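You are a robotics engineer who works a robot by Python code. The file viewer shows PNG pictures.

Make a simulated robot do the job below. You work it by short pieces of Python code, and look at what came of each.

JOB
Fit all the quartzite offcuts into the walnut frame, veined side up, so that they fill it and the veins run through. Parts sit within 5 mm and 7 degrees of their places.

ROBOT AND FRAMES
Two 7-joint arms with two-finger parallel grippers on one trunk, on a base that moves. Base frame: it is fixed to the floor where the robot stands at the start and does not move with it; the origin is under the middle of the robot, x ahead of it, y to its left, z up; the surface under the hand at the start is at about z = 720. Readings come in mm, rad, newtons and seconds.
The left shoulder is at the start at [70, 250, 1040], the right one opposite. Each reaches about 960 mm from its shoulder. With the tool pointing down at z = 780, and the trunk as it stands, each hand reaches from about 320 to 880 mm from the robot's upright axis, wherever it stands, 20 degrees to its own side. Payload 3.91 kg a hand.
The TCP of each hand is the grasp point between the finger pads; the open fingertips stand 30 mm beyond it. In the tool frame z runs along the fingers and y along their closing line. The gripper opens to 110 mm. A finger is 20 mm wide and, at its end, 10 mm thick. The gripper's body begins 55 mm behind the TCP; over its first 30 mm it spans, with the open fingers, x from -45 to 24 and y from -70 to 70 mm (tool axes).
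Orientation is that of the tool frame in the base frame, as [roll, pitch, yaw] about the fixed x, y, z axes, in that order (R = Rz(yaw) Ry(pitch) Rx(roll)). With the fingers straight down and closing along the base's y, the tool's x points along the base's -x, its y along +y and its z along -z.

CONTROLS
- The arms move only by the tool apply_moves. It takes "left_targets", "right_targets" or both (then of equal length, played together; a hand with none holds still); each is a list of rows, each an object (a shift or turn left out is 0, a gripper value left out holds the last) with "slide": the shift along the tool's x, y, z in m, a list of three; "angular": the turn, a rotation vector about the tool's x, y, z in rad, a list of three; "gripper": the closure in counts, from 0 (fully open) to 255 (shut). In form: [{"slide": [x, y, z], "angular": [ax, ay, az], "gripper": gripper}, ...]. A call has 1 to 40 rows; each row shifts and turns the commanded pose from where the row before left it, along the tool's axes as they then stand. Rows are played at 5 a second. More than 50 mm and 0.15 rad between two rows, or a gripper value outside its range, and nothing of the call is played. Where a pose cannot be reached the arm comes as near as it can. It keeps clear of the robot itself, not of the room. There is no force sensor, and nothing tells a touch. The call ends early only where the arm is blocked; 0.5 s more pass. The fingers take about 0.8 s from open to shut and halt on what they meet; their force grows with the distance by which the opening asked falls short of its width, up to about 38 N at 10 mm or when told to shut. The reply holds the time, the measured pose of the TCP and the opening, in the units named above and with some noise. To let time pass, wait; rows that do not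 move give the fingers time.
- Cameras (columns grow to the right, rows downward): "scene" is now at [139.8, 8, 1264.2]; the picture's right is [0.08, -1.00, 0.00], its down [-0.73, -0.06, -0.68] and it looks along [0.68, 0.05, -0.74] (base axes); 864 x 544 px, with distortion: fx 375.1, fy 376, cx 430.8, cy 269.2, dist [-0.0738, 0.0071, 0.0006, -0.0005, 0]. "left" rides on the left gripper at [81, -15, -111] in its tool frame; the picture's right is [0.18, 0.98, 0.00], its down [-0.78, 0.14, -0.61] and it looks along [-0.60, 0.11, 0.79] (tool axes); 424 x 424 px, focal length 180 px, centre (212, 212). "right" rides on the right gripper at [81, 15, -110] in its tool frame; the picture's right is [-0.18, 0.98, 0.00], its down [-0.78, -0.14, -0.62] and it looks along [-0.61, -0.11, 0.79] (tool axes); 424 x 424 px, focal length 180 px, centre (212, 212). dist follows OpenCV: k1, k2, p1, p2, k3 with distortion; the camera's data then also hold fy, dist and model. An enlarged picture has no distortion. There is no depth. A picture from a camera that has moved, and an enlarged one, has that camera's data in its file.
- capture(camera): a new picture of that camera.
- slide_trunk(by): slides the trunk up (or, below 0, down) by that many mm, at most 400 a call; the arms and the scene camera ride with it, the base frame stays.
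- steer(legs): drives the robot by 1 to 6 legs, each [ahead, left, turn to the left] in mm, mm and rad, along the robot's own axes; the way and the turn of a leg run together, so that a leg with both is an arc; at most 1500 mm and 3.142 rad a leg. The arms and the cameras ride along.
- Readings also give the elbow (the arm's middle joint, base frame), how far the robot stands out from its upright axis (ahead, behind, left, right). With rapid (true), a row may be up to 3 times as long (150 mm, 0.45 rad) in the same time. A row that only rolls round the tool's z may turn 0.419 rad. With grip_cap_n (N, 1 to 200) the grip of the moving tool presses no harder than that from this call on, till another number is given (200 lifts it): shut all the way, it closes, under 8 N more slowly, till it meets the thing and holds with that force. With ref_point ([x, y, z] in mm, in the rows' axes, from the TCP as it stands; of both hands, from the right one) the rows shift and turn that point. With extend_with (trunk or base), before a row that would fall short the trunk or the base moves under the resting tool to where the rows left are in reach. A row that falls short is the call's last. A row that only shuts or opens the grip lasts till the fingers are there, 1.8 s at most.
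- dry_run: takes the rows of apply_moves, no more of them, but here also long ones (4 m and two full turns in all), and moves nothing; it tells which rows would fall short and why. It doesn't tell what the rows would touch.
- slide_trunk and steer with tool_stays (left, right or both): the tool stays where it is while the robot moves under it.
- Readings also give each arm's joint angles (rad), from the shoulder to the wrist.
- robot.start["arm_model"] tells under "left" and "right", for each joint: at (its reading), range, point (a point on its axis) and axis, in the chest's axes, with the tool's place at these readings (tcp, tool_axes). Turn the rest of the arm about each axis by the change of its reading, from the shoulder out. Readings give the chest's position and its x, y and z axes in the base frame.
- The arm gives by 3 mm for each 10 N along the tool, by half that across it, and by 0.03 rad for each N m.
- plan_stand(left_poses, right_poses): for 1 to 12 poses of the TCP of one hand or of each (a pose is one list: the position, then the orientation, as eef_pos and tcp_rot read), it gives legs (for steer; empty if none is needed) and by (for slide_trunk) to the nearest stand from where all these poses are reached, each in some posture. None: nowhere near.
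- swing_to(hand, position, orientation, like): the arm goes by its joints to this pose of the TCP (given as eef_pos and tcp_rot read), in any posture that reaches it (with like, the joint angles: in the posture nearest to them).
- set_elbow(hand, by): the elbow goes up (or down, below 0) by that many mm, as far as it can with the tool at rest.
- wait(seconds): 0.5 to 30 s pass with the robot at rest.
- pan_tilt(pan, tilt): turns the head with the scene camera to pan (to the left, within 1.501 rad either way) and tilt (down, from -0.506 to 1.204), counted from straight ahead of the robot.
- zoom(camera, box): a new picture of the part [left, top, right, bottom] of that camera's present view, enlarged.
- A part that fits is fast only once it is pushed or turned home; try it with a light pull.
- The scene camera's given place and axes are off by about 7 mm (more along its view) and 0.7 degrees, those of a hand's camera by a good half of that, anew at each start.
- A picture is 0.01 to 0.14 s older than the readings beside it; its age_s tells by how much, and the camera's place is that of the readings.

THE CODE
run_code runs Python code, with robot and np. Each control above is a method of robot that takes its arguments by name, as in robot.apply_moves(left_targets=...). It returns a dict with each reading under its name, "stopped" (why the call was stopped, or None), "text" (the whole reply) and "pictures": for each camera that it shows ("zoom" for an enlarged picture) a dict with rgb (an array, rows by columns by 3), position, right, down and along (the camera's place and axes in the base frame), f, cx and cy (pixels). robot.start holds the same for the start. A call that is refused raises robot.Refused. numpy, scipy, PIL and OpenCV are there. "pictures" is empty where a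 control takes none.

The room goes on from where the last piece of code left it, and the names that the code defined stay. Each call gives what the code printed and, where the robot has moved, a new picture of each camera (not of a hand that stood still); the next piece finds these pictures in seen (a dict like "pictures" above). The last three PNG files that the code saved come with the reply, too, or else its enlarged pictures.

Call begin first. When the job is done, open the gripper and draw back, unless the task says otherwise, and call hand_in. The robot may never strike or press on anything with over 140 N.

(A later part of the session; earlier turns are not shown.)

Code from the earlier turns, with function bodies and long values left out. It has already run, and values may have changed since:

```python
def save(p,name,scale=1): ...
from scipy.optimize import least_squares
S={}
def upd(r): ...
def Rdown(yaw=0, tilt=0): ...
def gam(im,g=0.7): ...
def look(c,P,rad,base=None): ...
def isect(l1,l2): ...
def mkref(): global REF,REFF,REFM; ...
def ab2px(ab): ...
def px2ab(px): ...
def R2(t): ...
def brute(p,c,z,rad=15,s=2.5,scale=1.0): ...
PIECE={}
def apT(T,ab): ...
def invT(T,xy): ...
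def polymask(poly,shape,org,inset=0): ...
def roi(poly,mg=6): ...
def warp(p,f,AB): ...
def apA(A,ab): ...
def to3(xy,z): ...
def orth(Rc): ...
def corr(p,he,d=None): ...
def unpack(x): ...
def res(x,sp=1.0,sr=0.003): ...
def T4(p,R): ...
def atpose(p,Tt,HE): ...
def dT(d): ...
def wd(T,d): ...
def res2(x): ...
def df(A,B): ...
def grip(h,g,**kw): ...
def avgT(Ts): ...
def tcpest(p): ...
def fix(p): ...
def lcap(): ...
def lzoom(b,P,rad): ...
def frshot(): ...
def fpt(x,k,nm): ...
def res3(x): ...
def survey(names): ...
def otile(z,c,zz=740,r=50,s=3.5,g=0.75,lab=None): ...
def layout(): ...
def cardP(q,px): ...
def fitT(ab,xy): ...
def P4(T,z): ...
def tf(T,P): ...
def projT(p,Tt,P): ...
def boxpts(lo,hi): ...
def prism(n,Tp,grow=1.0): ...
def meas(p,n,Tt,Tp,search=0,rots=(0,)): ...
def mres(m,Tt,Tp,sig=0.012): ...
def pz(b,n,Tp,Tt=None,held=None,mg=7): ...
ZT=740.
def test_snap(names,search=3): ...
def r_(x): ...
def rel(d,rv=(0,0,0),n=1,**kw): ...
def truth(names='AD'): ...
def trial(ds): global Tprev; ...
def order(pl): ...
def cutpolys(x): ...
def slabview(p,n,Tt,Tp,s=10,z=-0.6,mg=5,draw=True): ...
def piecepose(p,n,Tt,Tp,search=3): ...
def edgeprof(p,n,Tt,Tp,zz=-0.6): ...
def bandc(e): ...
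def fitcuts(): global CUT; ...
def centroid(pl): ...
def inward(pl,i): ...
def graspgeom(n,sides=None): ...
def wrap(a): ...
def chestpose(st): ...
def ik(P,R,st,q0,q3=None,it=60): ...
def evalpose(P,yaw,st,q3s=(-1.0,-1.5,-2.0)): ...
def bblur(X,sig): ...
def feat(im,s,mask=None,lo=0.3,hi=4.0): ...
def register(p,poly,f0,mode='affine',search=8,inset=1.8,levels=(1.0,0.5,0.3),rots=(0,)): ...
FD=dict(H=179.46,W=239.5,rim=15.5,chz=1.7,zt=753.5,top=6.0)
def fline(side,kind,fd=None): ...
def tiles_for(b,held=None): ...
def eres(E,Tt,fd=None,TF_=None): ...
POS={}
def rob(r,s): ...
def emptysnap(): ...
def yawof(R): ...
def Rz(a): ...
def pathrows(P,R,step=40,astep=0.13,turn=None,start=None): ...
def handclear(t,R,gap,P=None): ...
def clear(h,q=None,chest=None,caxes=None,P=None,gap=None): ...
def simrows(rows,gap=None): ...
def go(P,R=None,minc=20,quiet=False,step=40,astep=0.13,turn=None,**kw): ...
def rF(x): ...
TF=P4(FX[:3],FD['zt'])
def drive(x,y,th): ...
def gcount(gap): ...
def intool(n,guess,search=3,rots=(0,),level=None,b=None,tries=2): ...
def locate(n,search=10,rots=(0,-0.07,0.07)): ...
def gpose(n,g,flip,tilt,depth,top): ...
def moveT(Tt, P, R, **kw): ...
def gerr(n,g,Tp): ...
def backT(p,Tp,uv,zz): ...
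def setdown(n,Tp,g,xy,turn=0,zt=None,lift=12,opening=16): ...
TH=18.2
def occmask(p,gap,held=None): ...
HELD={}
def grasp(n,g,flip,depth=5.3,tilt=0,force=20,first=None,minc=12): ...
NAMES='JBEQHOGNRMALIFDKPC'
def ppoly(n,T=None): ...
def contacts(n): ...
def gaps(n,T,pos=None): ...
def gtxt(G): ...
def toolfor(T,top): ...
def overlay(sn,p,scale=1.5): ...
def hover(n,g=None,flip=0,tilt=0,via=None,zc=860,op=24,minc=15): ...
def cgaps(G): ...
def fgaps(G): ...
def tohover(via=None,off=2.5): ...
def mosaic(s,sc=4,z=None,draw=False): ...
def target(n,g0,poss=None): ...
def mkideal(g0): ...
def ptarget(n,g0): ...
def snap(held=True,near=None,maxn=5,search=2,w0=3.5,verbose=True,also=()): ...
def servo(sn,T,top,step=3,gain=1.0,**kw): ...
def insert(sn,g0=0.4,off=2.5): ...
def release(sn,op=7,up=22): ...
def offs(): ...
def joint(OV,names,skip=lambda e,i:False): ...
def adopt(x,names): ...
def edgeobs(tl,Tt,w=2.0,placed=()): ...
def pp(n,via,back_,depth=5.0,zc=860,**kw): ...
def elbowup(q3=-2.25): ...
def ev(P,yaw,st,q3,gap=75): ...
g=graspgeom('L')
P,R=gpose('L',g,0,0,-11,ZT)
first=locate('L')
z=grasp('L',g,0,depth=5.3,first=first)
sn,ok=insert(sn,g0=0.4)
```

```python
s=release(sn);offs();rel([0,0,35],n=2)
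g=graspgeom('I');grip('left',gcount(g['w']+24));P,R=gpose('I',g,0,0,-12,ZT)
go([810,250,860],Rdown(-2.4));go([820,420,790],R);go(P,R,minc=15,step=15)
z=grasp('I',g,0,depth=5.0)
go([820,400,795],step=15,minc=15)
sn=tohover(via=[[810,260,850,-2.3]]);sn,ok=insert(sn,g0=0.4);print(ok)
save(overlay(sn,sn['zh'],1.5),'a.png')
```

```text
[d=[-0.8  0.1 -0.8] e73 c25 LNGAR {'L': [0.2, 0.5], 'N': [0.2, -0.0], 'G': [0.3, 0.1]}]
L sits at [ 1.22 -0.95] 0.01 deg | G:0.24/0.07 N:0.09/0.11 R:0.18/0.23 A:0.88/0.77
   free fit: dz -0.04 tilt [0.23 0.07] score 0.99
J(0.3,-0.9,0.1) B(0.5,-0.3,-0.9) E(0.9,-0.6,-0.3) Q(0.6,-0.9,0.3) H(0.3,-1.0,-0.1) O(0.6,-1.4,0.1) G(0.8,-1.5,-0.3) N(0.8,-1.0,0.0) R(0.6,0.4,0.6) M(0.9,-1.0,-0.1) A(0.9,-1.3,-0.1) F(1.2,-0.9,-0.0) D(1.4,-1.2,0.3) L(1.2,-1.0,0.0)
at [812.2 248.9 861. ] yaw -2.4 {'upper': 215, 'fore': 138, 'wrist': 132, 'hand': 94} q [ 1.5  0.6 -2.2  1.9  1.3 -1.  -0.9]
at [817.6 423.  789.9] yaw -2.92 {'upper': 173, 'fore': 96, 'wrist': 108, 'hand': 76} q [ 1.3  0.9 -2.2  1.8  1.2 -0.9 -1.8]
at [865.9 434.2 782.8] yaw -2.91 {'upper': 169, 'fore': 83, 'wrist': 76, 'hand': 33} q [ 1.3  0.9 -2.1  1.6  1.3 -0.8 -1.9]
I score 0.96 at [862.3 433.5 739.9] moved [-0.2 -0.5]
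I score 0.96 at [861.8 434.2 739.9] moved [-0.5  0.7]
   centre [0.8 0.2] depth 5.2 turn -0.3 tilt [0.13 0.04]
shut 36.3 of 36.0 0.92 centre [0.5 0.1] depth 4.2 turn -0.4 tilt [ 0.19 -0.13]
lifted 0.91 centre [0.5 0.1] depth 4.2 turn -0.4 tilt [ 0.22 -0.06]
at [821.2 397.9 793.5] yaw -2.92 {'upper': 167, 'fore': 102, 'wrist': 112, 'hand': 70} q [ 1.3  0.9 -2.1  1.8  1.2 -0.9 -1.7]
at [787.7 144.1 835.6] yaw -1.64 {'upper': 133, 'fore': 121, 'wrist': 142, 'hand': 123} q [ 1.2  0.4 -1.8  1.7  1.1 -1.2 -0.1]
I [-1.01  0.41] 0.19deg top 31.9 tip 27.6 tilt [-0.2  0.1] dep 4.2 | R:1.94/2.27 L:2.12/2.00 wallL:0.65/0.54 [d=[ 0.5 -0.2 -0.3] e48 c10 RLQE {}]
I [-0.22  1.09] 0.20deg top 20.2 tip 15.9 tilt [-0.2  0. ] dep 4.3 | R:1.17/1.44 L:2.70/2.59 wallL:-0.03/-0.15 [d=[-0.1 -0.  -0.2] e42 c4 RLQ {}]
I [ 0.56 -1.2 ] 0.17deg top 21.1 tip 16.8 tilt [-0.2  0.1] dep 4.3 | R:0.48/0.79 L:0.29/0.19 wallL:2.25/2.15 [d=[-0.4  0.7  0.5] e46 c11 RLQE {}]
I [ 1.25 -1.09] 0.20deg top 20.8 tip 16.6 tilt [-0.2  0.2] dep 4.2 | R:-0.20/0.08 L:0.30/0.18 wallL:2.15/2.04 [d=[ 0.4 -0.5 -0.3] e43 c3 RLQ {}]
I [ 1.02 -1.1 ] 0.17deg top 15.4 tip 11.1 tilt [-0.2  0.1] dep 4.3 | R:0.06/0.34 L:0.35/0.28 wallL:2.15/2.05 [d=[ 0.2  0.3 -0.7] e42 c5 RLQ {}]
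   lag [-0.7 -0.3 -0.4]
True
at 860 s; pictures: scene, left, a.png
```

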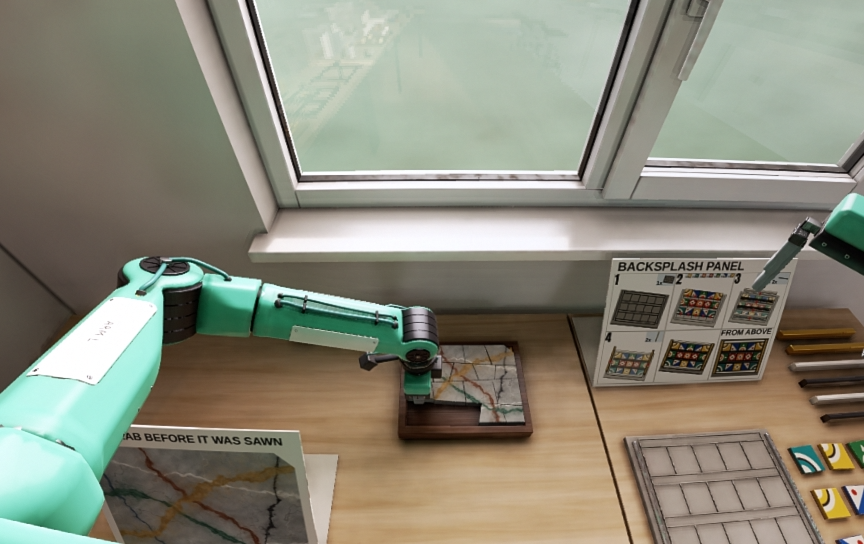

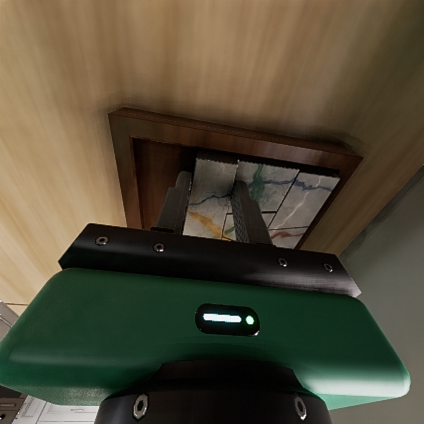

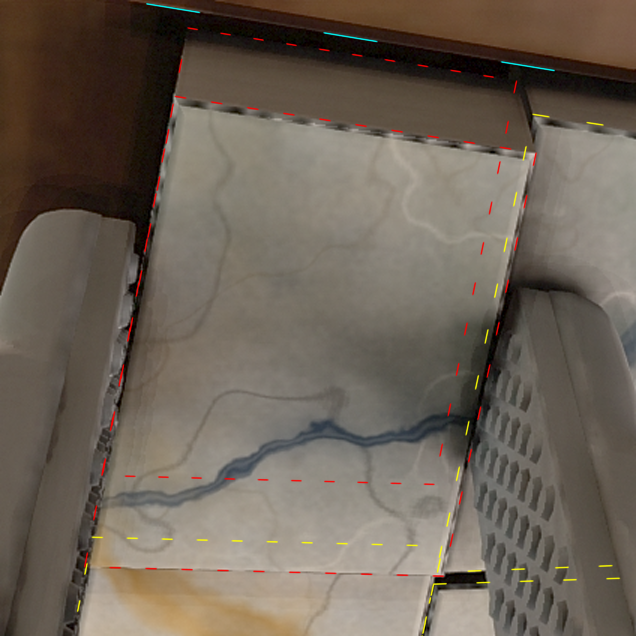

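```python
s=release(sn);offs();rel([0,0,35],n=2)
gk=graspgeom('K',(1,3));yk=wrap(gk['ang']+PIECE['K']['T'][0]);fl=0 if abs(yk)<1.57 else 1;print(gk,yk,fl)
P,R=gpose('K',gk,fl,-0.42,-20,ZT);print(P,R[:,2]);grip('left',gcount(gk['w']+30))
go([820,300,880],Rdown(-0.6));elbowup(-2.2);go([860,420,830],R);go(P,R,step=20)
first=locate('K');print(gerr('K',gk,first[1]));save(gam(first[3]['rgb']),'a.png',1.2)
```

```text
[d=[-0.2 -0.1  0.2] e24 c19 IRLNQ {'I': [-0.5, 1.4]}]
I sits at [0.56 0.34] 0.17 deg | R:0.58/0.84 L:1.87/1.80 wallL:0.71/0.61
   free fit: dz -0.1 tilt [0.02 0.03] score 0.97
J(0.3,-0.9,0.1) B(0.5,-0.3,-0.9) E(0.9,-0.6,-0.4) Q(0.6,-0.8,0.2) H(0.3,-1.0,-0.1) O(0.6,-1.4,0.1) G(0.8,-1.5,-0.3) N(0.9,-1.0,0.0) R(0.8,0.5,0.5) M(0.9,-1.0,-0.1) A(0.9,-1.3,-0.1) F(1.2,-0.9,-0.0) D(1.4,-1.2,0.3) L(1.3,-1.0,0.1) I(0.6,0.3,0.2)
{'c': array([-69.104 ,  -5.7058]), 'ang': np.float64(-3.1407379948726706), 'w': np.float64(47.0777405778494), 'wedge': np.float64(26.23669793850724), 's': np.float64(2.5)} -0.1450296411879739 0
[957.1323 426.9881 787.3927] [ 0.4035 -0.0589 -0.9131]
at [820.7 301.2 882.3] yaw -0.6 {'upper': 137, 'fore': 130, 'wrist': 131, 'hand': 63} q [ 1.2  0.8 -1.7  1.9  1.2 -1.3  0.7]
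q [ 1.56  0.73 -2.2   1.92  1.32 -0.98  0.8 ]
at [862.3 421.6 827.3] yaw -0.15 {'upper': 172, 'fore': 75, 'wrist': 76, 'hand': 74} q [ 1.3  1.  -2.1  1.9  0.6 -0.8  1.4]
at [957.  424.2 787.6] yaw -0.15 {'upper': 158, 'fore': 68, 'wrist': 60, 'hand': 50} q [ 1.3  0.9 -2.1  1.6  0.8 -0.6  1.2]
K score 0.94 at [968.8 425.2 739.5] moved [0.6 0. ]
centre [8.1 1.9] depth -19.5 turn -0.2 tilt [-23.45   0.1 ]
at 878 s; pictures: scene, left, a.png
```

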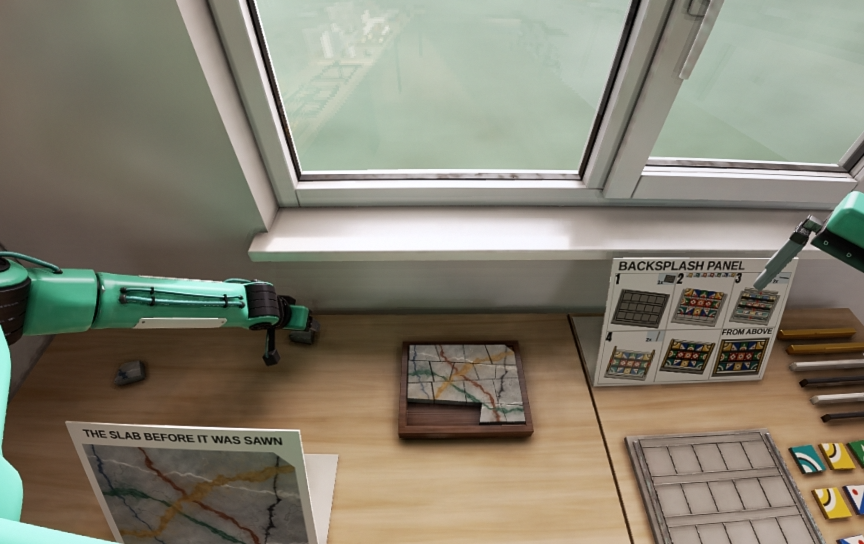

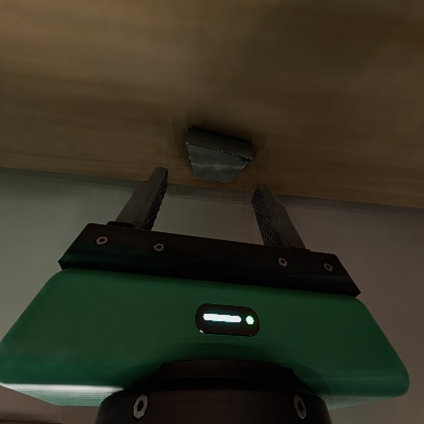

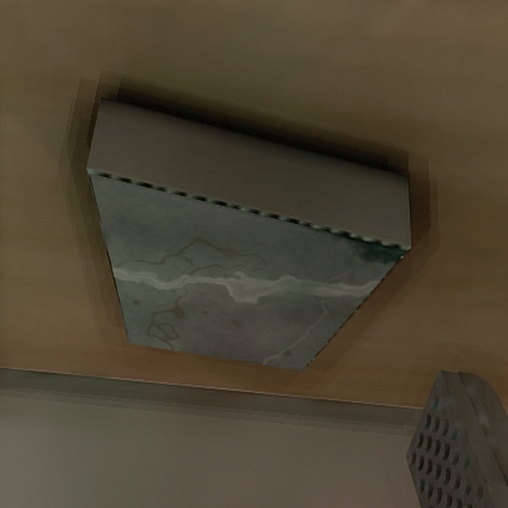

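```python
gk['c']=gk['c']+[-5,0]
z=grasp('K',gk,fl,depth=9.5,tilt=-0.42,force=15,first=first)
Tp=HELD['Tp'];gk['w']=S['left_finger_gap']
setdown('K',Tp,gk,(850,400),lift=10,opening=14);HELD.clear()
rel([0,0,30]);g=graspgeom('K');print(wrap(g['ang']+PIECE['K']['T'][0]))
g=hover('K',zc=830);first=locate('K');print(gerr('K',g,first[1]));save(gam(first[3]['rgb']),'a.png',1.2)
```

```text
K score 0.94 at [967.8 425.5 740.7] moved [-1.   0.3]
   centre [-4.2  0.4] depth 8.4 turn -0.3 tilt [-23.5   0.1]
shut 51.4 of 47.1 0.91 centre [-4.4  0.1] depth 8.0 turn -0.8 tilt [-23.53   0.27]
lifted 0.88 centre [-4.3  0.1] depth 8.1 turn -0.8 tilt [-23.6    0.29]
at [835.6 402.5 768. ] yaw -0.15 {'upper': 126, 'fore': 33, 'wrist': 60, 'hand': 81} q [ 1.1  1.  -2.   1.8  0.4 -0.8  1.5]
1.3974058717446889
at [845.3 404.  792.4] yaw 1.4 {'upper': 114, 'fore': 84, 'wrist': 94, 'hand': 84} q [ 1.1  0.9 -1.7  1.7  1.1 -1.1  2.4]
K score 0.95 at [846.  401.  739.7] moved [2.  0.4]
centre [ 0.6 -1.1] depth -23.4 turn -0.5 tilt [-0.17 -0.01]
at 895 s; pictures: scene, left, a.png
```

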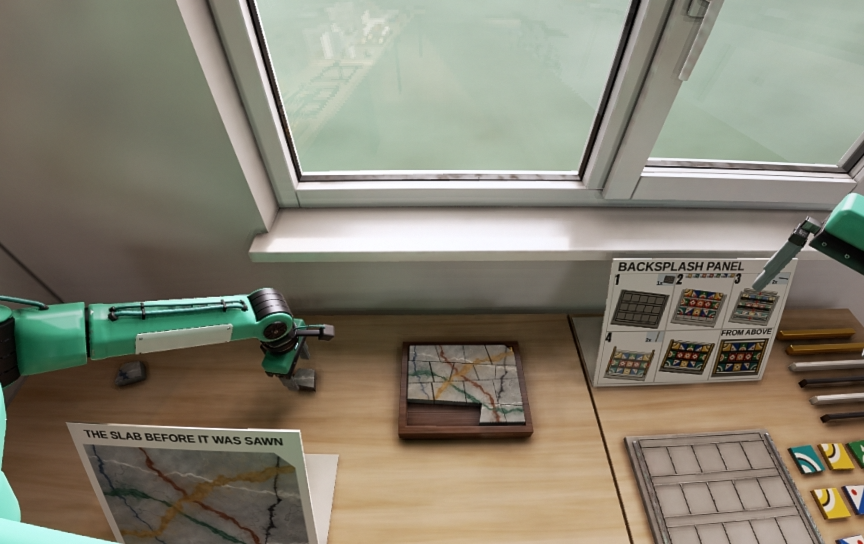

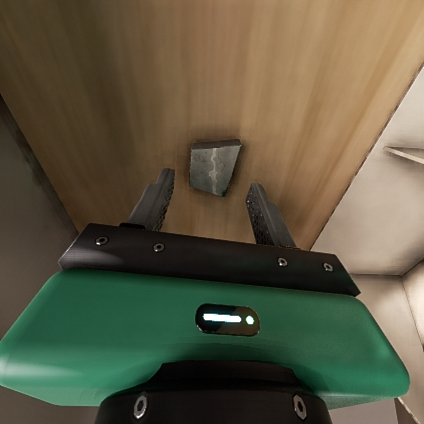

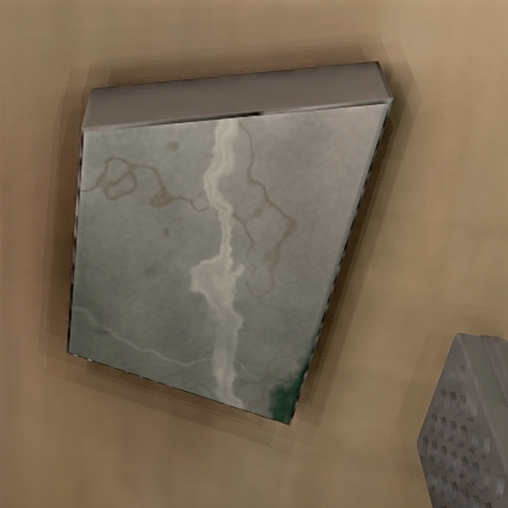

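```python
z=grasp('K',g,0,depth=5.2,first=first)
rel([0,0,60],n=3);go([830,300,865],Rdown(0.2),step=30);elbowup(-2.2)
sn=tohover(via=[[790,150,860,-1.2]]);sn,ok=insert(sn,g0=0.4);print(ok)
save(overlay(sn,sn['zh'],1.5),'a.png')
```

```text
K score 0.92 at [844.8 400.3 738.9] moved [-1.2 -0.6]
   centre [-0.4 -0.5] depth 5.8 turn -0.5 tilt [-0.19  0.07]
K score 0.93 at [845.2 400.7 739.1] moved [0.4 0.4]
   centre [ 0.6 -0.3] depth 5.3 turn 0.4 tilt [0.15 0.07]
shut 41.7 of 41.9 0.87 centre [0.7 0.1] depth 5.0 turn 0.4 tilt [ 0.24 -0.06]
lifted 0.86 centre [0.7 0.1] depth 5.0 turn 0.4 tilt [0.23 0.05]
at [831.9 298.5 864.8] yaw 0.2 {'upper': 152, 'fore': 125, 'wrist': 118, 'hand': 83} q [ 1.3  0.8 -1.8  1.9  1.2 -1.2  1.5]
q [ 1.49  0.72 -2.15  1.85  1.3  -0.99  1.57]
at [736.8  44.1 833.5] yaw -1.66 {'upper': 181, 'fore': 178, 'wrist': 187, 'hand': 166} q [ 1.4  0.1 -2.2  1.7  1.3 -1.   0.2]
K [-0.11  2.11] 0.01deg top 32.7 tip 27.0 tilt [-0.2 -0.7] dep 5.5 | A:1.82/1.74 L:2.11/2.12 D:3.31/3.53 wallN:0.85/0.84 [d=[-0.1  1.1 -0.3] e43 c10 DLGON {}]
K [-0.63  2.27] -0.04deg top 21.4 tip 15.5 tilt [ 0.1 -0.6] dep 5.8 | A:2.34/2.29 L:2.59/2.62 D:3.33/3.58 wallN:0.32/0.35 [d=[0.8 0.1 0.6] e37 c10 DLGON {}]
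K [ 0.72 -0.91] 0.02deg top 20.7 tip 14.9 tilt [ 0.  -0.1] dep 5.7 | A:0.74/0.69 L:0.97/0.98 D:0.53/0.75 wallN:1.69/1.68 [d=[ 1.   0.5 -0.2] e19 c12 DALGO {}]
K [ 0.41 -1.53] 0.06deg top 17.1 tip 11.3 tilt [-0.1 -0.2] dep 5.7 | A:1.01/0.95 L:1.27/1.27 D:0.14/0.19 wallN:1.39/1.35 [d=[ 0.7  0.9 -0.5] e21 c15 DALGO {'D': [-0.0, -0.2]}]
K [ 1.25 -0.39] -0.01deg top 17.0 tip 11.2 tilt [ 0.  -0.1] dep 5.7 | A:0.26/0.23 L:0.54/0.56 D:1.44/1.50 wallN:2.21/2.21 [d=[ 0.2  0.5 -0.5] e35 c11 DLGON {}]
K [ 1.18 -1.72] 0.00deg top 16.6 tip 10.9 tilt [ 0.  -0.1] dep 5.6 | A:0.23/0.20 L:0.53/0.54 D:0.18/0.21 wallN:2.14/2.14 [d=[ 0.7  0.1 -0.2] e37 c10 DLGON {}]
   lag [ 0.1 -0.2 -0.3]
True
at 918 s; pictures: scene, left, a.png
```

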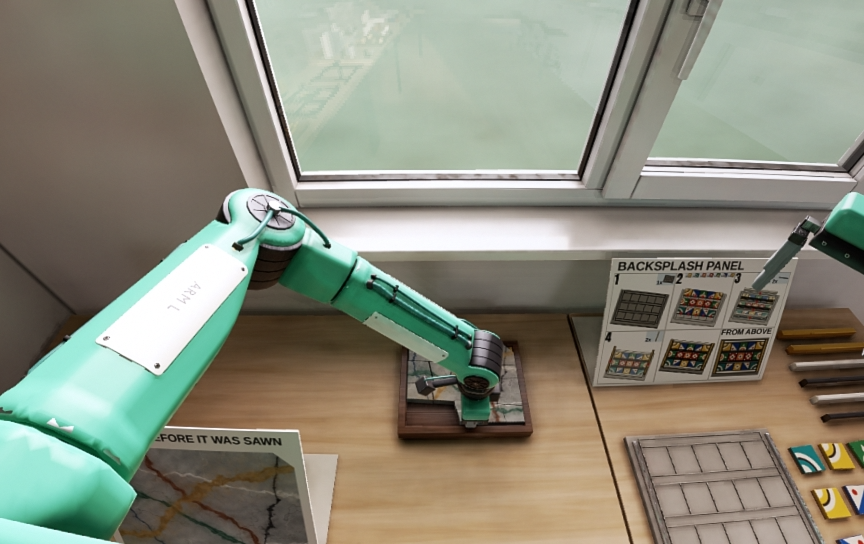

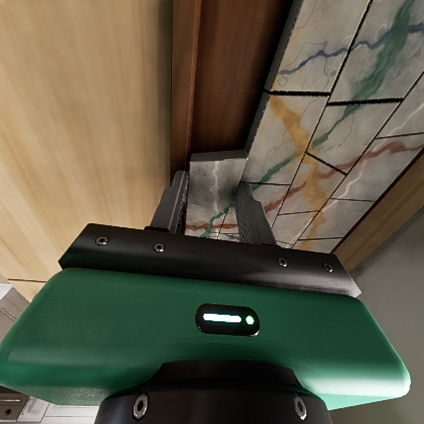

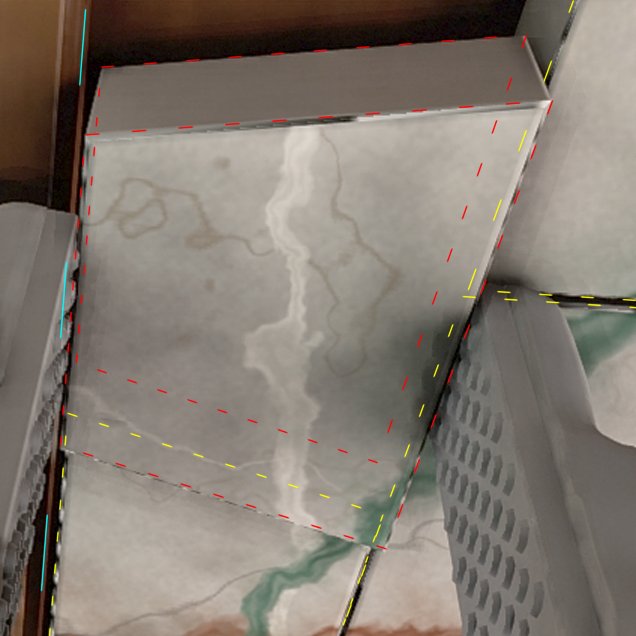

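```python
s=release(sn);offs()
sn=pp('P',[[820,200,900,-1.6],[850,600,920,-1.4]],[[850,620,890],[840,300,870],[790,140,850,-1.6]],depth=5.2)
sn,ok=insert(sn,g0=0.4);print(ok)
save(overlay(sn,sn['zh'],1.5),'a.png')
```

```text
[d=[-0.1  0.1  0. ] e50 c21 KDALG {'K': [-0.4, -0.3], 'D': [-0.0, -0.2]}]
K sits at [ 0.74 -2.05] 0.03 deg | A:0.71/0.66 L:0.97/0.98 D:-0.02/-0.01 wallN:1.72/1.69
   free fit: dz -0.05 tilt [ 0.25 -0.01] score 0.96
J(0.3,-0.9,0.1) B(0.5,-0.3,-0.9) E(0.9,-0.6,-0.4) Q(0.6,-0.8,0.2) H(0.3,-1.0,-0.1) O(0.7,-1.4,0.1) G(0.9,-1.4,-0.2) N(0.9,-0.9,-0.0) R(0.8,0.5,0.5) M(0.9,-1.0,-0.1) A(1.0,-1.3,-0.1) F(1.2,-0.9,-0.0) D(1.3,-1.7,0.0) L(1.3,-0.9,0.0) I(0.6,0.3,0.2) K(0.7,-2.0,0.0)
at [871.1 819.4 790.9] yaw -1.33 {'upper': 177, 'fore': 131, 'wrist': 158, 'hand': 124} q [ 1.1  1.2 -2.   0.9  2.  -0.8 -1.6]
P score 0.98 at [872.7 823.9 739.9] moved [-0.4  1.1]
P score 0.98 at [874.  824.  739.8] moved [1.3 0.1]
   centre [-0.2 -0.8] depth 4.2 turn 0.2 tilt [0.35 0.1 ]
P score 0.98 at [873.8 823.4 739.9] moved [-0.3 -0.6]
   centre [ 0.2 -0.5] depth 5.5 turn -0.3 tilt [ 0.3  -0.01]
shut 45.8 of 45.7 0.97 centre [-0.3  0.2] depth 6.1 turn -0.2 tilt [0.29 0.21]
lifted 0.97 centre [-0.4  0.2] depth 6.0 turn -0.2 tilt [0.34 0.21]
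at [740.7  93.2 833.5] yaw -1.66 {'upper': 160, 'fore': 130, 'wrist': 185, 'hand': 125} q [ 1.3  0.3 -2.   1.8  1.2 -1.2  0.1]
P [-1.21 -0.72] -0.03deg top 33.0 tip 26.5 tilt [-0.  -0.3] dep 6.2 | I:2.18/2.19 L:2.96/3.06 K:2.23/2.27 wallN:-0.27/-0.23 [d=[ 0.9 -0.1  0.1] e60 c12 LKING {}]
P [-1.43 -0.31] -0.03deg top 20.7 tip 14.3 tilt [-0.  -0.3] dep 6.1 | I:2.40/2.42 L:3.19/3.30 K:2.73/2.80 wallN:-0.48/-0.45 [d=[ 0.2  0.5 -0.5] e54 c11 LKING {}]
P [ 1.35 -2.08] -0.07deg top 20.3 tip 13.9 tilt [-0.1 -0.3] dep 6.1 | I:0.00/0.06 L:0.24/0.38 K:0.33/0.45 wallN:2.28/2.35 [d=[ 0.8 -0.5 -0.2] e57 c15 LKING {'I': [0.3, -0.0]}]
P [ 0.95 -1.74] -0.09deg top 18.2 tip 11.8 tilt [ 0.  -0.3] dep 6.1 | I:0.43/0.49 L:0.65/0.81 K:0.79/0.88 wallN:1.87/1.96 [d=[-0.   0.  -0.5] e55 c9 LKING {}]
P [ 0.76 -2.17] -0.09deg top 17.3 tip 11.0 tilt [ 0.  -0.3] dep 6.1 | I:0.61/0.66 L:0.84/1.00 K:0.46/0.53 wallN:1.67/1.77 [d=[0.2 0.2 0. ] e55 c8 LKING {}]
P [ 1.32 -2.71] -0.11deg top 17.9 tip 11.5 tilt [ 0.  -0.3] dep 6.1 | I:0.08/0.14 L:0.21/0.38 K:-0.06/-0.05 wallN:2.22/2.34 [d=[ 0.6  0.4 -1. ] e40 c9 LKING {}]
   lag [-0.   0.6 -0.1]
True
at 957 s; pictures: scene, left, a.png
```

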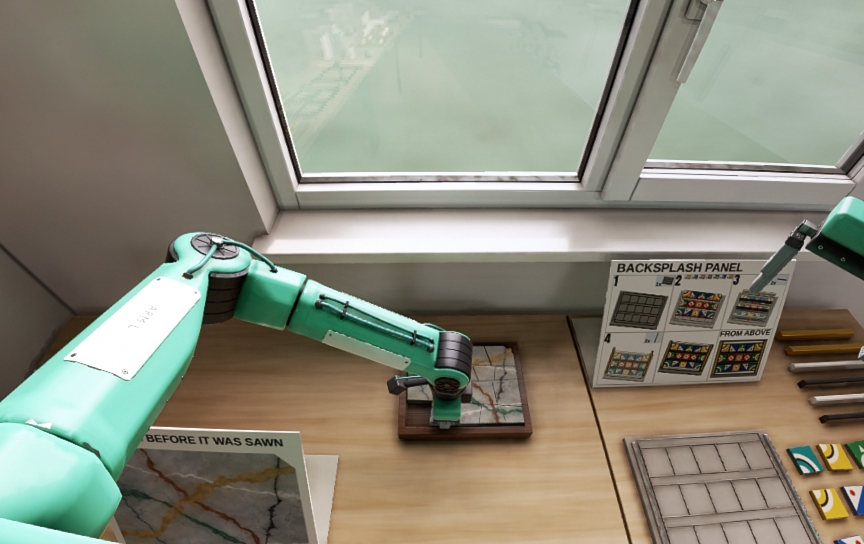

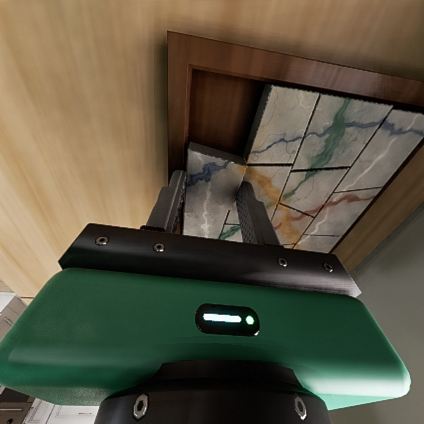

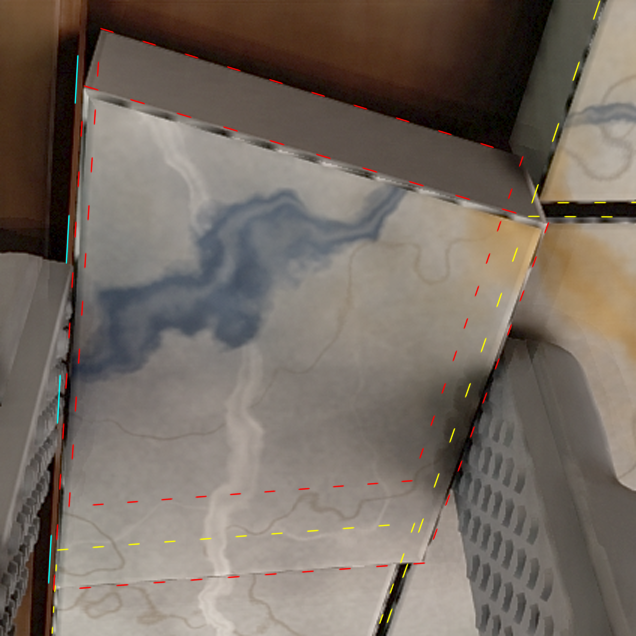

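```python
def offT(n,a,b,th=0):
    c=PIECE[n]['poly'].mean(0);return np.array([th,*(c+[a,b]-R2(th)@c)])
for k in range(3):
    sn=servo(sn,offT('P',0.7,-1.5),17.3,step=1,gain=0.85)
    c=PIECE['P']['poly'].mean(0);o=apT(sn['T'],c)-c
    if abs(o[1]+1.5)<0.5 and 0<o[0]<1.2: break
s=release(sn);offs()
rel([0,0,35],n=2);go([760,60,950],Rdown(-1.0),quiet=True);upd(robot.slide_trunk(by=50))
drive(150,110,-0.2);drive(60,-60,-0.2);go([520,100,920],Rdown(-0.9));elbowup(-2.3)
g=hover('C',via=[[440,220,830]],zc=800,op=18);first=locate('C');print(gerr('C',g,first[1]))
zz=look('scene',[490,290,800],130);save(gam(zz['rgb']),'a.png')
```

```text
P [ 0.93 -1.31] -0.09deg top 17.4 tip 11.0 tilt [ 0.  -0.4] dep 6.1 | I:0.56/0.62 L:0.70/0.85 K:1.41/1.39 wallN:1.85/1.94 [d=[-0.1  0.3 -0.3] e55 c10 LKING {}]
[d=[ 0.8 -0.1 -0.2] e65 c19 PLKIN {'P': [-0.3, 0.5]}]
P sits at [ 0.63 -0.85] -0.03 deg | I:0.95/1.01 L:1.12/1.18 K:1.96/1.93 wallN:1.57/1.61
   free fit: dz -0.11 tilt [-0.42  0.07] score 0.98
J(0.3,-0.9,0.1) B(0.5,-0.3,-0.9) E(0.9,-0.6,-0.4) Q(0.6,-0.8,0.2) H(0.3,-1.0,-0.1) O(0.7,-1.4,0.1) G(0.9,-1.5,-0.3) N(0.9,-1.0,-0.0) R(0.8,0.5,0.5) M(0.9,-1.0,-0.1) A(1.0,-1.3,-0.1) F(1.2,-0.9,-0.0) D(1.3,-1.7,0.0) L(1.3,-1.0,0.1) I(0.8,0.2,0.8) K(0.8,-2.3,-0.1) P(0.6,-0.8,-0.0)
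base [146.5, 103.7, -0.201] tcp [595.7, -15.5, 999.5] {'upper': 221, 'fore': 215, 'wrist': 306, 'hand': 266}
base [60.8, -59.7, -0.202] tcp [511.4, -177.5, 998.3] {'upper': 254, 'fore': 267, 'wrist': 431, 'hand': 380}
at [518.   99.7 920.9] yaw -0.9 {'upper': 264, 'fore': 190, 'wrist': 202, 'hand': 160} q [ 1.3  0.9 -2.   2.1  1.1 -1.1  0.6]
q [ 1.57  0.83 -2.31  2.11  1.13 -0.95  0.72]
at [477.  261.9 792.7] yaw -0.9 {'upper': 297, 'fore': 98, 'wrist': 66, 'hand': 16} q [ 1.1  1.2 -2.1  1.9  0.8 -0.7  0.4]
C score 0.93 at [480.1 260.9 740.6] moved [ 3.2 -0.1]
centre [-4.5  3.2] depth -22.3 turn -0.1 tilt [-0.46 -0.09]
at 981 s; pictures: scene, right, left, a.png
```

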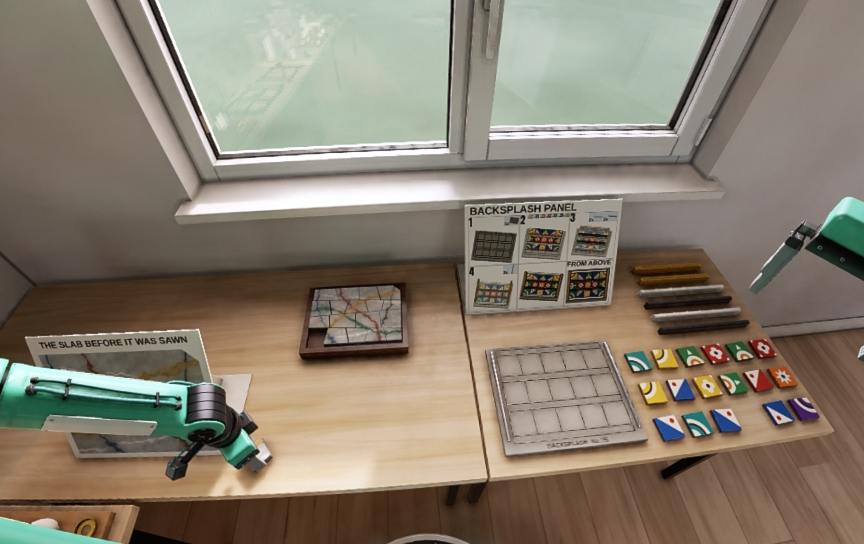

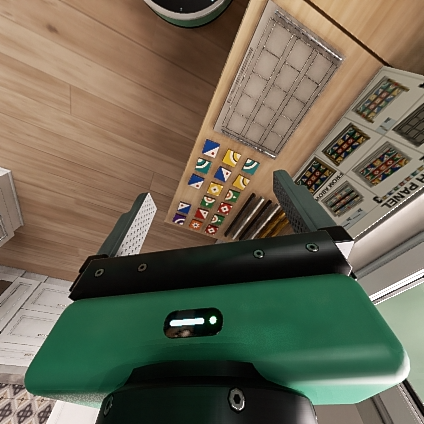

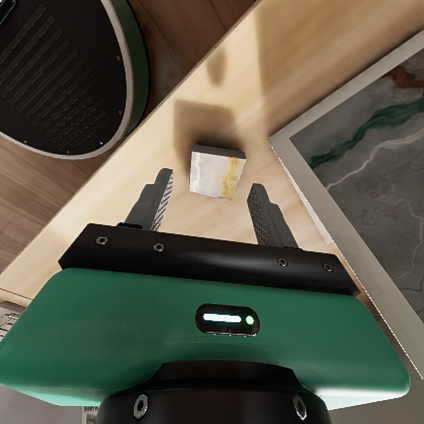

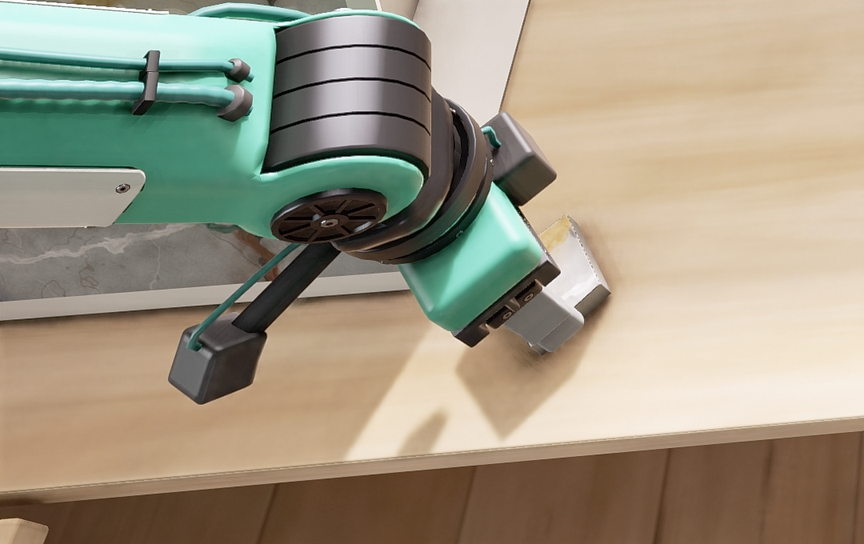

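```python
z=grasp('C',g,0,depth=5.2,first=first,minc=10);print(clear('left'))
go([465,200,810],step=20,minc=10);go([560,90,860],Rdown(-1.3),step=30)
sn=tohover(via=[[700,80,860,-1.6]],off=2.0)
save(overlay(sn,sn['zh'],1.5),'a.png')
```

```text
C score 0.85 at [480.1 260.1 741. ] moved [-0.  -0.8]
   centre [-1.7  0.9] depth 5.5 turn 0.1 tilt [-0.07  0.51]
C score 0.85 at [479.9 259.8 741.2] moved [-0.2 -0.3]
   centre [-0.3 -0.3] depth 5.2 turn 0.1 tilt [-0.01  0.5 ]
shut 49.5 of 49.5 0.82 centre [-0. -0.] depth 4.6 turn -0.2 tilt [-0.9  -0.77]
lifted 0.8 centre [-0. -0.] depth 4.6 turn -0.2 tilt [-0.9  -0.87]
{'upper': 283, 'fore': 87, 'wrist': 58, 'hand': 18}
at [465.5 199.5 811.9] yaw -0.9 {'upper': 272, 'fore': 141, 'wrist': 119, 'hand': 77} q [ 1.1  1.1 -2.1  2.   0.8 -0.9  0.6]
at [558.6  89.5 860.7] yaw -1.3 {'upper': 239, 'fore': 151, 'wrist': 187, 'hand': 137} q [ 1.3  0.8 -2.1  1.9  1.1 -1.   0.2]
at [743.8 147.2 834. ] yaw -1.66 {'upper': 216, 'fore': 98, 'wrist': 147, 'hand': 85} q [ 1.3  0.7 -2.   1.2  1.6 -0.9 -0.9]
C [0.21 0.24] -0.01deg top 32.1 tip 27.4 tilt [0.5 0.7] dep 4.3 | I:0.76/1.46 P:1.51/1.46 wallN:1.17/1.18 wallL:0.76/0.77 [d=[ 0.5  0.6 -0.4] e24 c13 IPLRN {}]
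at 995 s; pictures: scene, left, a.png
```

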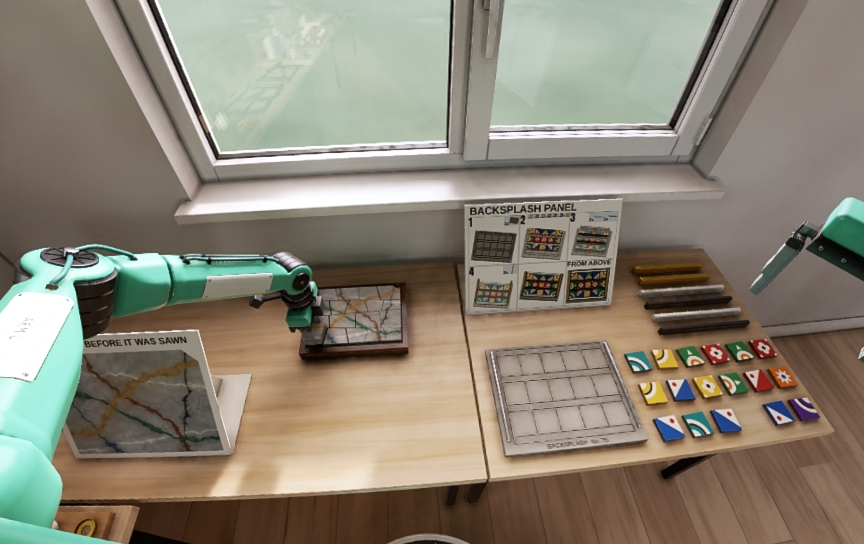

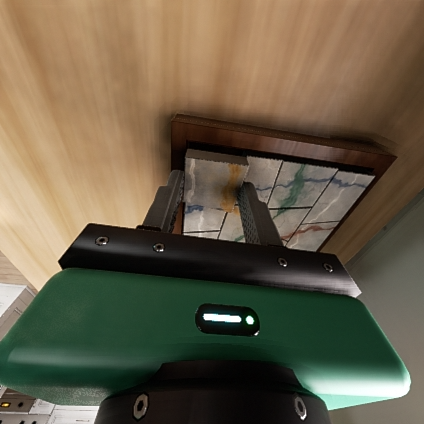

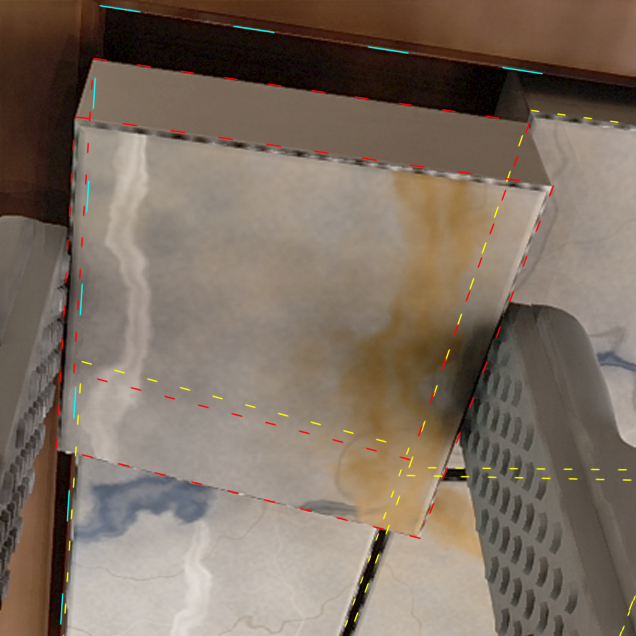

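```python
for k in range(3):
    sn=servo(sn,target('C',2.5),FD['top']+TH+4,gain=0.8)
    if cgaps(sn['G']).min()>1.5: break
assert cgaps(sn['G']).min()>1.4
sn=servo(sn,target('C',2.2),TH+2.5,gain=0.6);assert sn['top']<23
Tc_=offT('C',0.25,-0.25)
for k in range(5):
    sn=servo(sn,Tc_,TH+2.5,step=1.5,gain=0.8)
    if fgaps(sn['G']).min()>0.7: break
assert fgaps(sn['G']).min()>0.5
for k in range(4):
    sn=servo(sn,Tc_,FD['top']+1.5+sn['top']-sn['tip'],step=1.5,gain=0.8)
    if fgaps(sn['G']).min()>0.4 and sn['tip']<FD['top']+2.4 and cgaps(sn['G']).min()>0: break
save(overlay(sn,sn['zh'],1.5),'a.png')
```

```text
C [-1.48  1.41] -0.05deg top 31.6 tip 26.8 tilt [ 0.7 -0.2] dep 4.4 | I:2.49/3.22 P:2.37/2.35 wallN:-0.53/-0.50 wallL:-0.43/-0.39 [d=[ 0.6  0.6 -0. ] e23 c13 IPRNQ {}]
C [-1.26  1.19] -0.03deg top 20.6 tip 16.1 tilt [ 0.  -0.2] dep 4.4 | I:2.25/3.01 P:2.16/2.15 wallN:-0.31/-0.29 wallL:-0.20/-0.17 [d=[ 0.1 -0.4  0.1] e17 c10 IPRNQ {}]
C [0.85 0.32] -0.05deg top 21.1 tip 16.6 tilt [ 0.2 -0.2] dep 4.4 | I:0.10/0.82 P:1.63/1.64 wallN:1.79/1.83 wallL:0.66/0.71 [d=[ 0.1 -0.3 -1. ] e18 c12 IPRNQ {}]
C [ 0.78 -0.16] -0.05deg top 20.7 tip 16.2 tilt [ 0.1 -0.1] dep 4.3 | I:0.14/0.81 P:1.15/1.15 wallN:1.73/1.76 wallL:1.14/1.18 [d=[ 0.1 -0.1 -1. ] e18 c11 IPRNQ {}]
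C [-0.15 -0.74] -0.06deg top 15.7 tip 11.2 tilt [-0.  -0.2] dep 4.3 | I:1.00/1.70 P:0.40/0.43 wallN:0.79/0.84 wallL:1.71/1.77 [d=[ 0.7 -0.9  0.3] e18 c9 IPRNQ {}]
at 1001 s; pictures: scene, left, a.png
```

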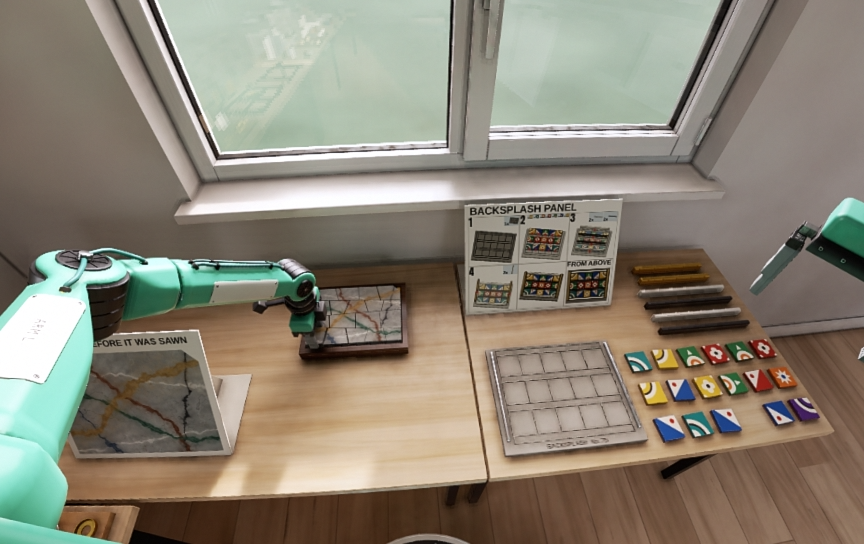

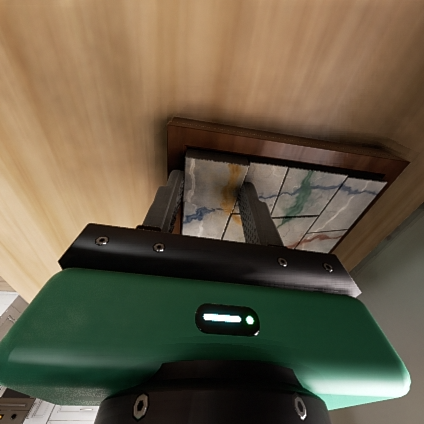

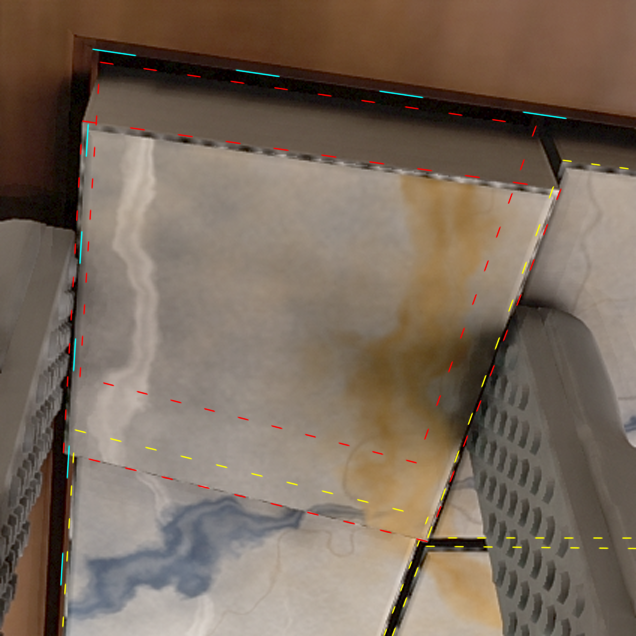

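```python
s=release(sn);rel([0,0,40],n=2);grip('left',0)
FIN=[]
for P,y in(([790,50,930],0.0),([800,20,910],-1.6)):
    go(P,Rdown(y),quiet=True);s=snap(False,maxn=18);FIN.append(s);offs()
for n in NAMES:
    c=PIECE[n]['poly'].mean(0);C=T4(to3(c,0),np.eye(3));Tp=TF@P4(POS[n],FD['top']);ms=[(s,m) for s in FIN for m in s['ms'] if m['n']==n]
    q=least_squares(lambda x:np.concatenate([mres(m,s['Tt'],Tp@C@dT(x)@np.linalg.inv(C)) for s,m in ms]),np.zeros(6),x_scale=[1,1,1,.01,.01,.01]).x
    print(n,len(ms),'views; off',np.linalg.norm(apT(POS[n],c)-c).round(1),'worst corner',np.linalg.norm(ppoly(n)-PIECE[n]['poly'],axis=1).max().round(1),'turn',np.degrees(POS[n][0]).round(1),'dz',q[2].round(2),'tilt',np.degrees(np.linalg.norm(q[3:5])).round(1))
save(mosaic(FIN[0]),'a.png')
```

```text
[d=[-0.2 -0.5 -0.2] e29 c13 CIPLR {'C': [0.0, 0.3]}]
C sits at [-0.13 -0.42] -0.03 deg | I:1.06/1.76 P:0.77/0.81 wallN:0.82/0.84 wallL:1.40/1.43
   free fit: dz -0.08 tilt [ 0.03 -0.14] score 0.98
[d=[ 0.1  0.2 -1. ] e88 c122 GLANOKEBPDMIRHQJCF {}]
J(0.3,-0.9,0.1) B(0.6,-0.3,-0.9) E(1.0,-0.6,-0.3) Q(0.7,-0.9,0.3) H(0.4,-0.9,-0.1) O(0.6,-1.4,0.1) G(0.9,-1.5,-0.3) N(0.9,-1.0,0.0) R(0.8,0.4,0.4) M(0.9,-0.9,-0.1) A(1.0,-1.3,-0.1) F(1.2,-1.0,-0.0) D(1.3,-1.7,-0.0) L(1.3,-1.0,0.0) I(0.8,0.2,0.8) K(0.8,-2.2,-0.1) P(0.6,-0.8,-0.0) C(-0.2,-0.4,-0.0)
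[d=[-0.1  0.5 -1.1] e68 c42 GLANOKEBPDMIRHQJCF {}]
J(0.4,-0.9,0.1) B(0.6,-0.3,-0.8) E(1.0,-0.6,-0.3) Q(0.7,-0.9,0.3) H(0.4,-0.9,-0.1) O(0.7,-1.4,0.1) G(0.9,-1.5,-0.3) N(0.9,-1.0,0.0) R(0.8,0.4,0.5) M(0.9,-0.9,-0.2) A(1.0,-1.4,-0.1) F(1.2,-1.0,-0.0) D(1.3,-1.7,-0.1) L(1.3,-1.0,0.0) I(0.8,0.2,0.8) K(0.8,-2.2,-0.1) P(0.6,-0.8,-0.0) C(-0.1,-0.4,-0.1)
J 2 views; off 1.0 worst corner 1.1 turn 0.1 dz 0.02 tilt 0.2
B 2 views; off 0.7 worst corner 1.2 turn -0.8 dz -0.05 tilt 0.1
E 2 views; off 1.2 worst corner 1.4 turn -0.3 dz 0.0 tilt 0.4
Q 2 views; off 1.1 worst corner 1.3 turn 0.3 dz -0.01 tilt 0.2
H 2 views; off 1.0 worst corner 1.1 turn -0.1 dz 0.09 tilt 0.1
O 2 views; off 1.5 worst corner 1.6 turn 0.1 dz -0.06 tilt 0.1
G 2 views; off 1.7 worst corner 1.9 turn -0.3 dz 0.03 tilt 0.1
N 2 views; off 1.4 worst corner 1.4 turn 0.0 dz -0.04 tilt 0.0
R 2 views; off 0.9 worst corner 1.1 turn 0.5 dz -0.1 tilt 0.5
M 2 views; off 1.3 worst corner 1.4 turn -0.2 dz 0.07 tilt 0.1
A 2 views; off 1.7 worst corner 1.7 turn -0.1 dz 0.09 tilt 0.3
L 2 views; off 1.6 worst corner 1.6 turn 0.0 dz -0.08 tilt 0.1
I 2 views; off 0.9 worst corner 1.3 turn 0.8 dz -0.02 tilt 0.1
F 2 views; off 1.6 worst corner 1.6 turn -0.0 dz 0.09 tilt 0.4
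D 2 views; off 2.1 worst corner 2.2 turn -0.1 dz 0.05 tilt 0.1
K 2 views; off 2.4 worst corner 2.4 turn -0.1 dz -0.04 tilt 0.2
P 2 views; off 1.0 worst corner 1.1 turn -0.0 dz -0.02 tilt 0.2
C 2 views; off 0.4 worst corner 0.4 turn -0.1 dz -0.09 tilt 0.2
at 1015 s; pictures: scene, left, a.png
```

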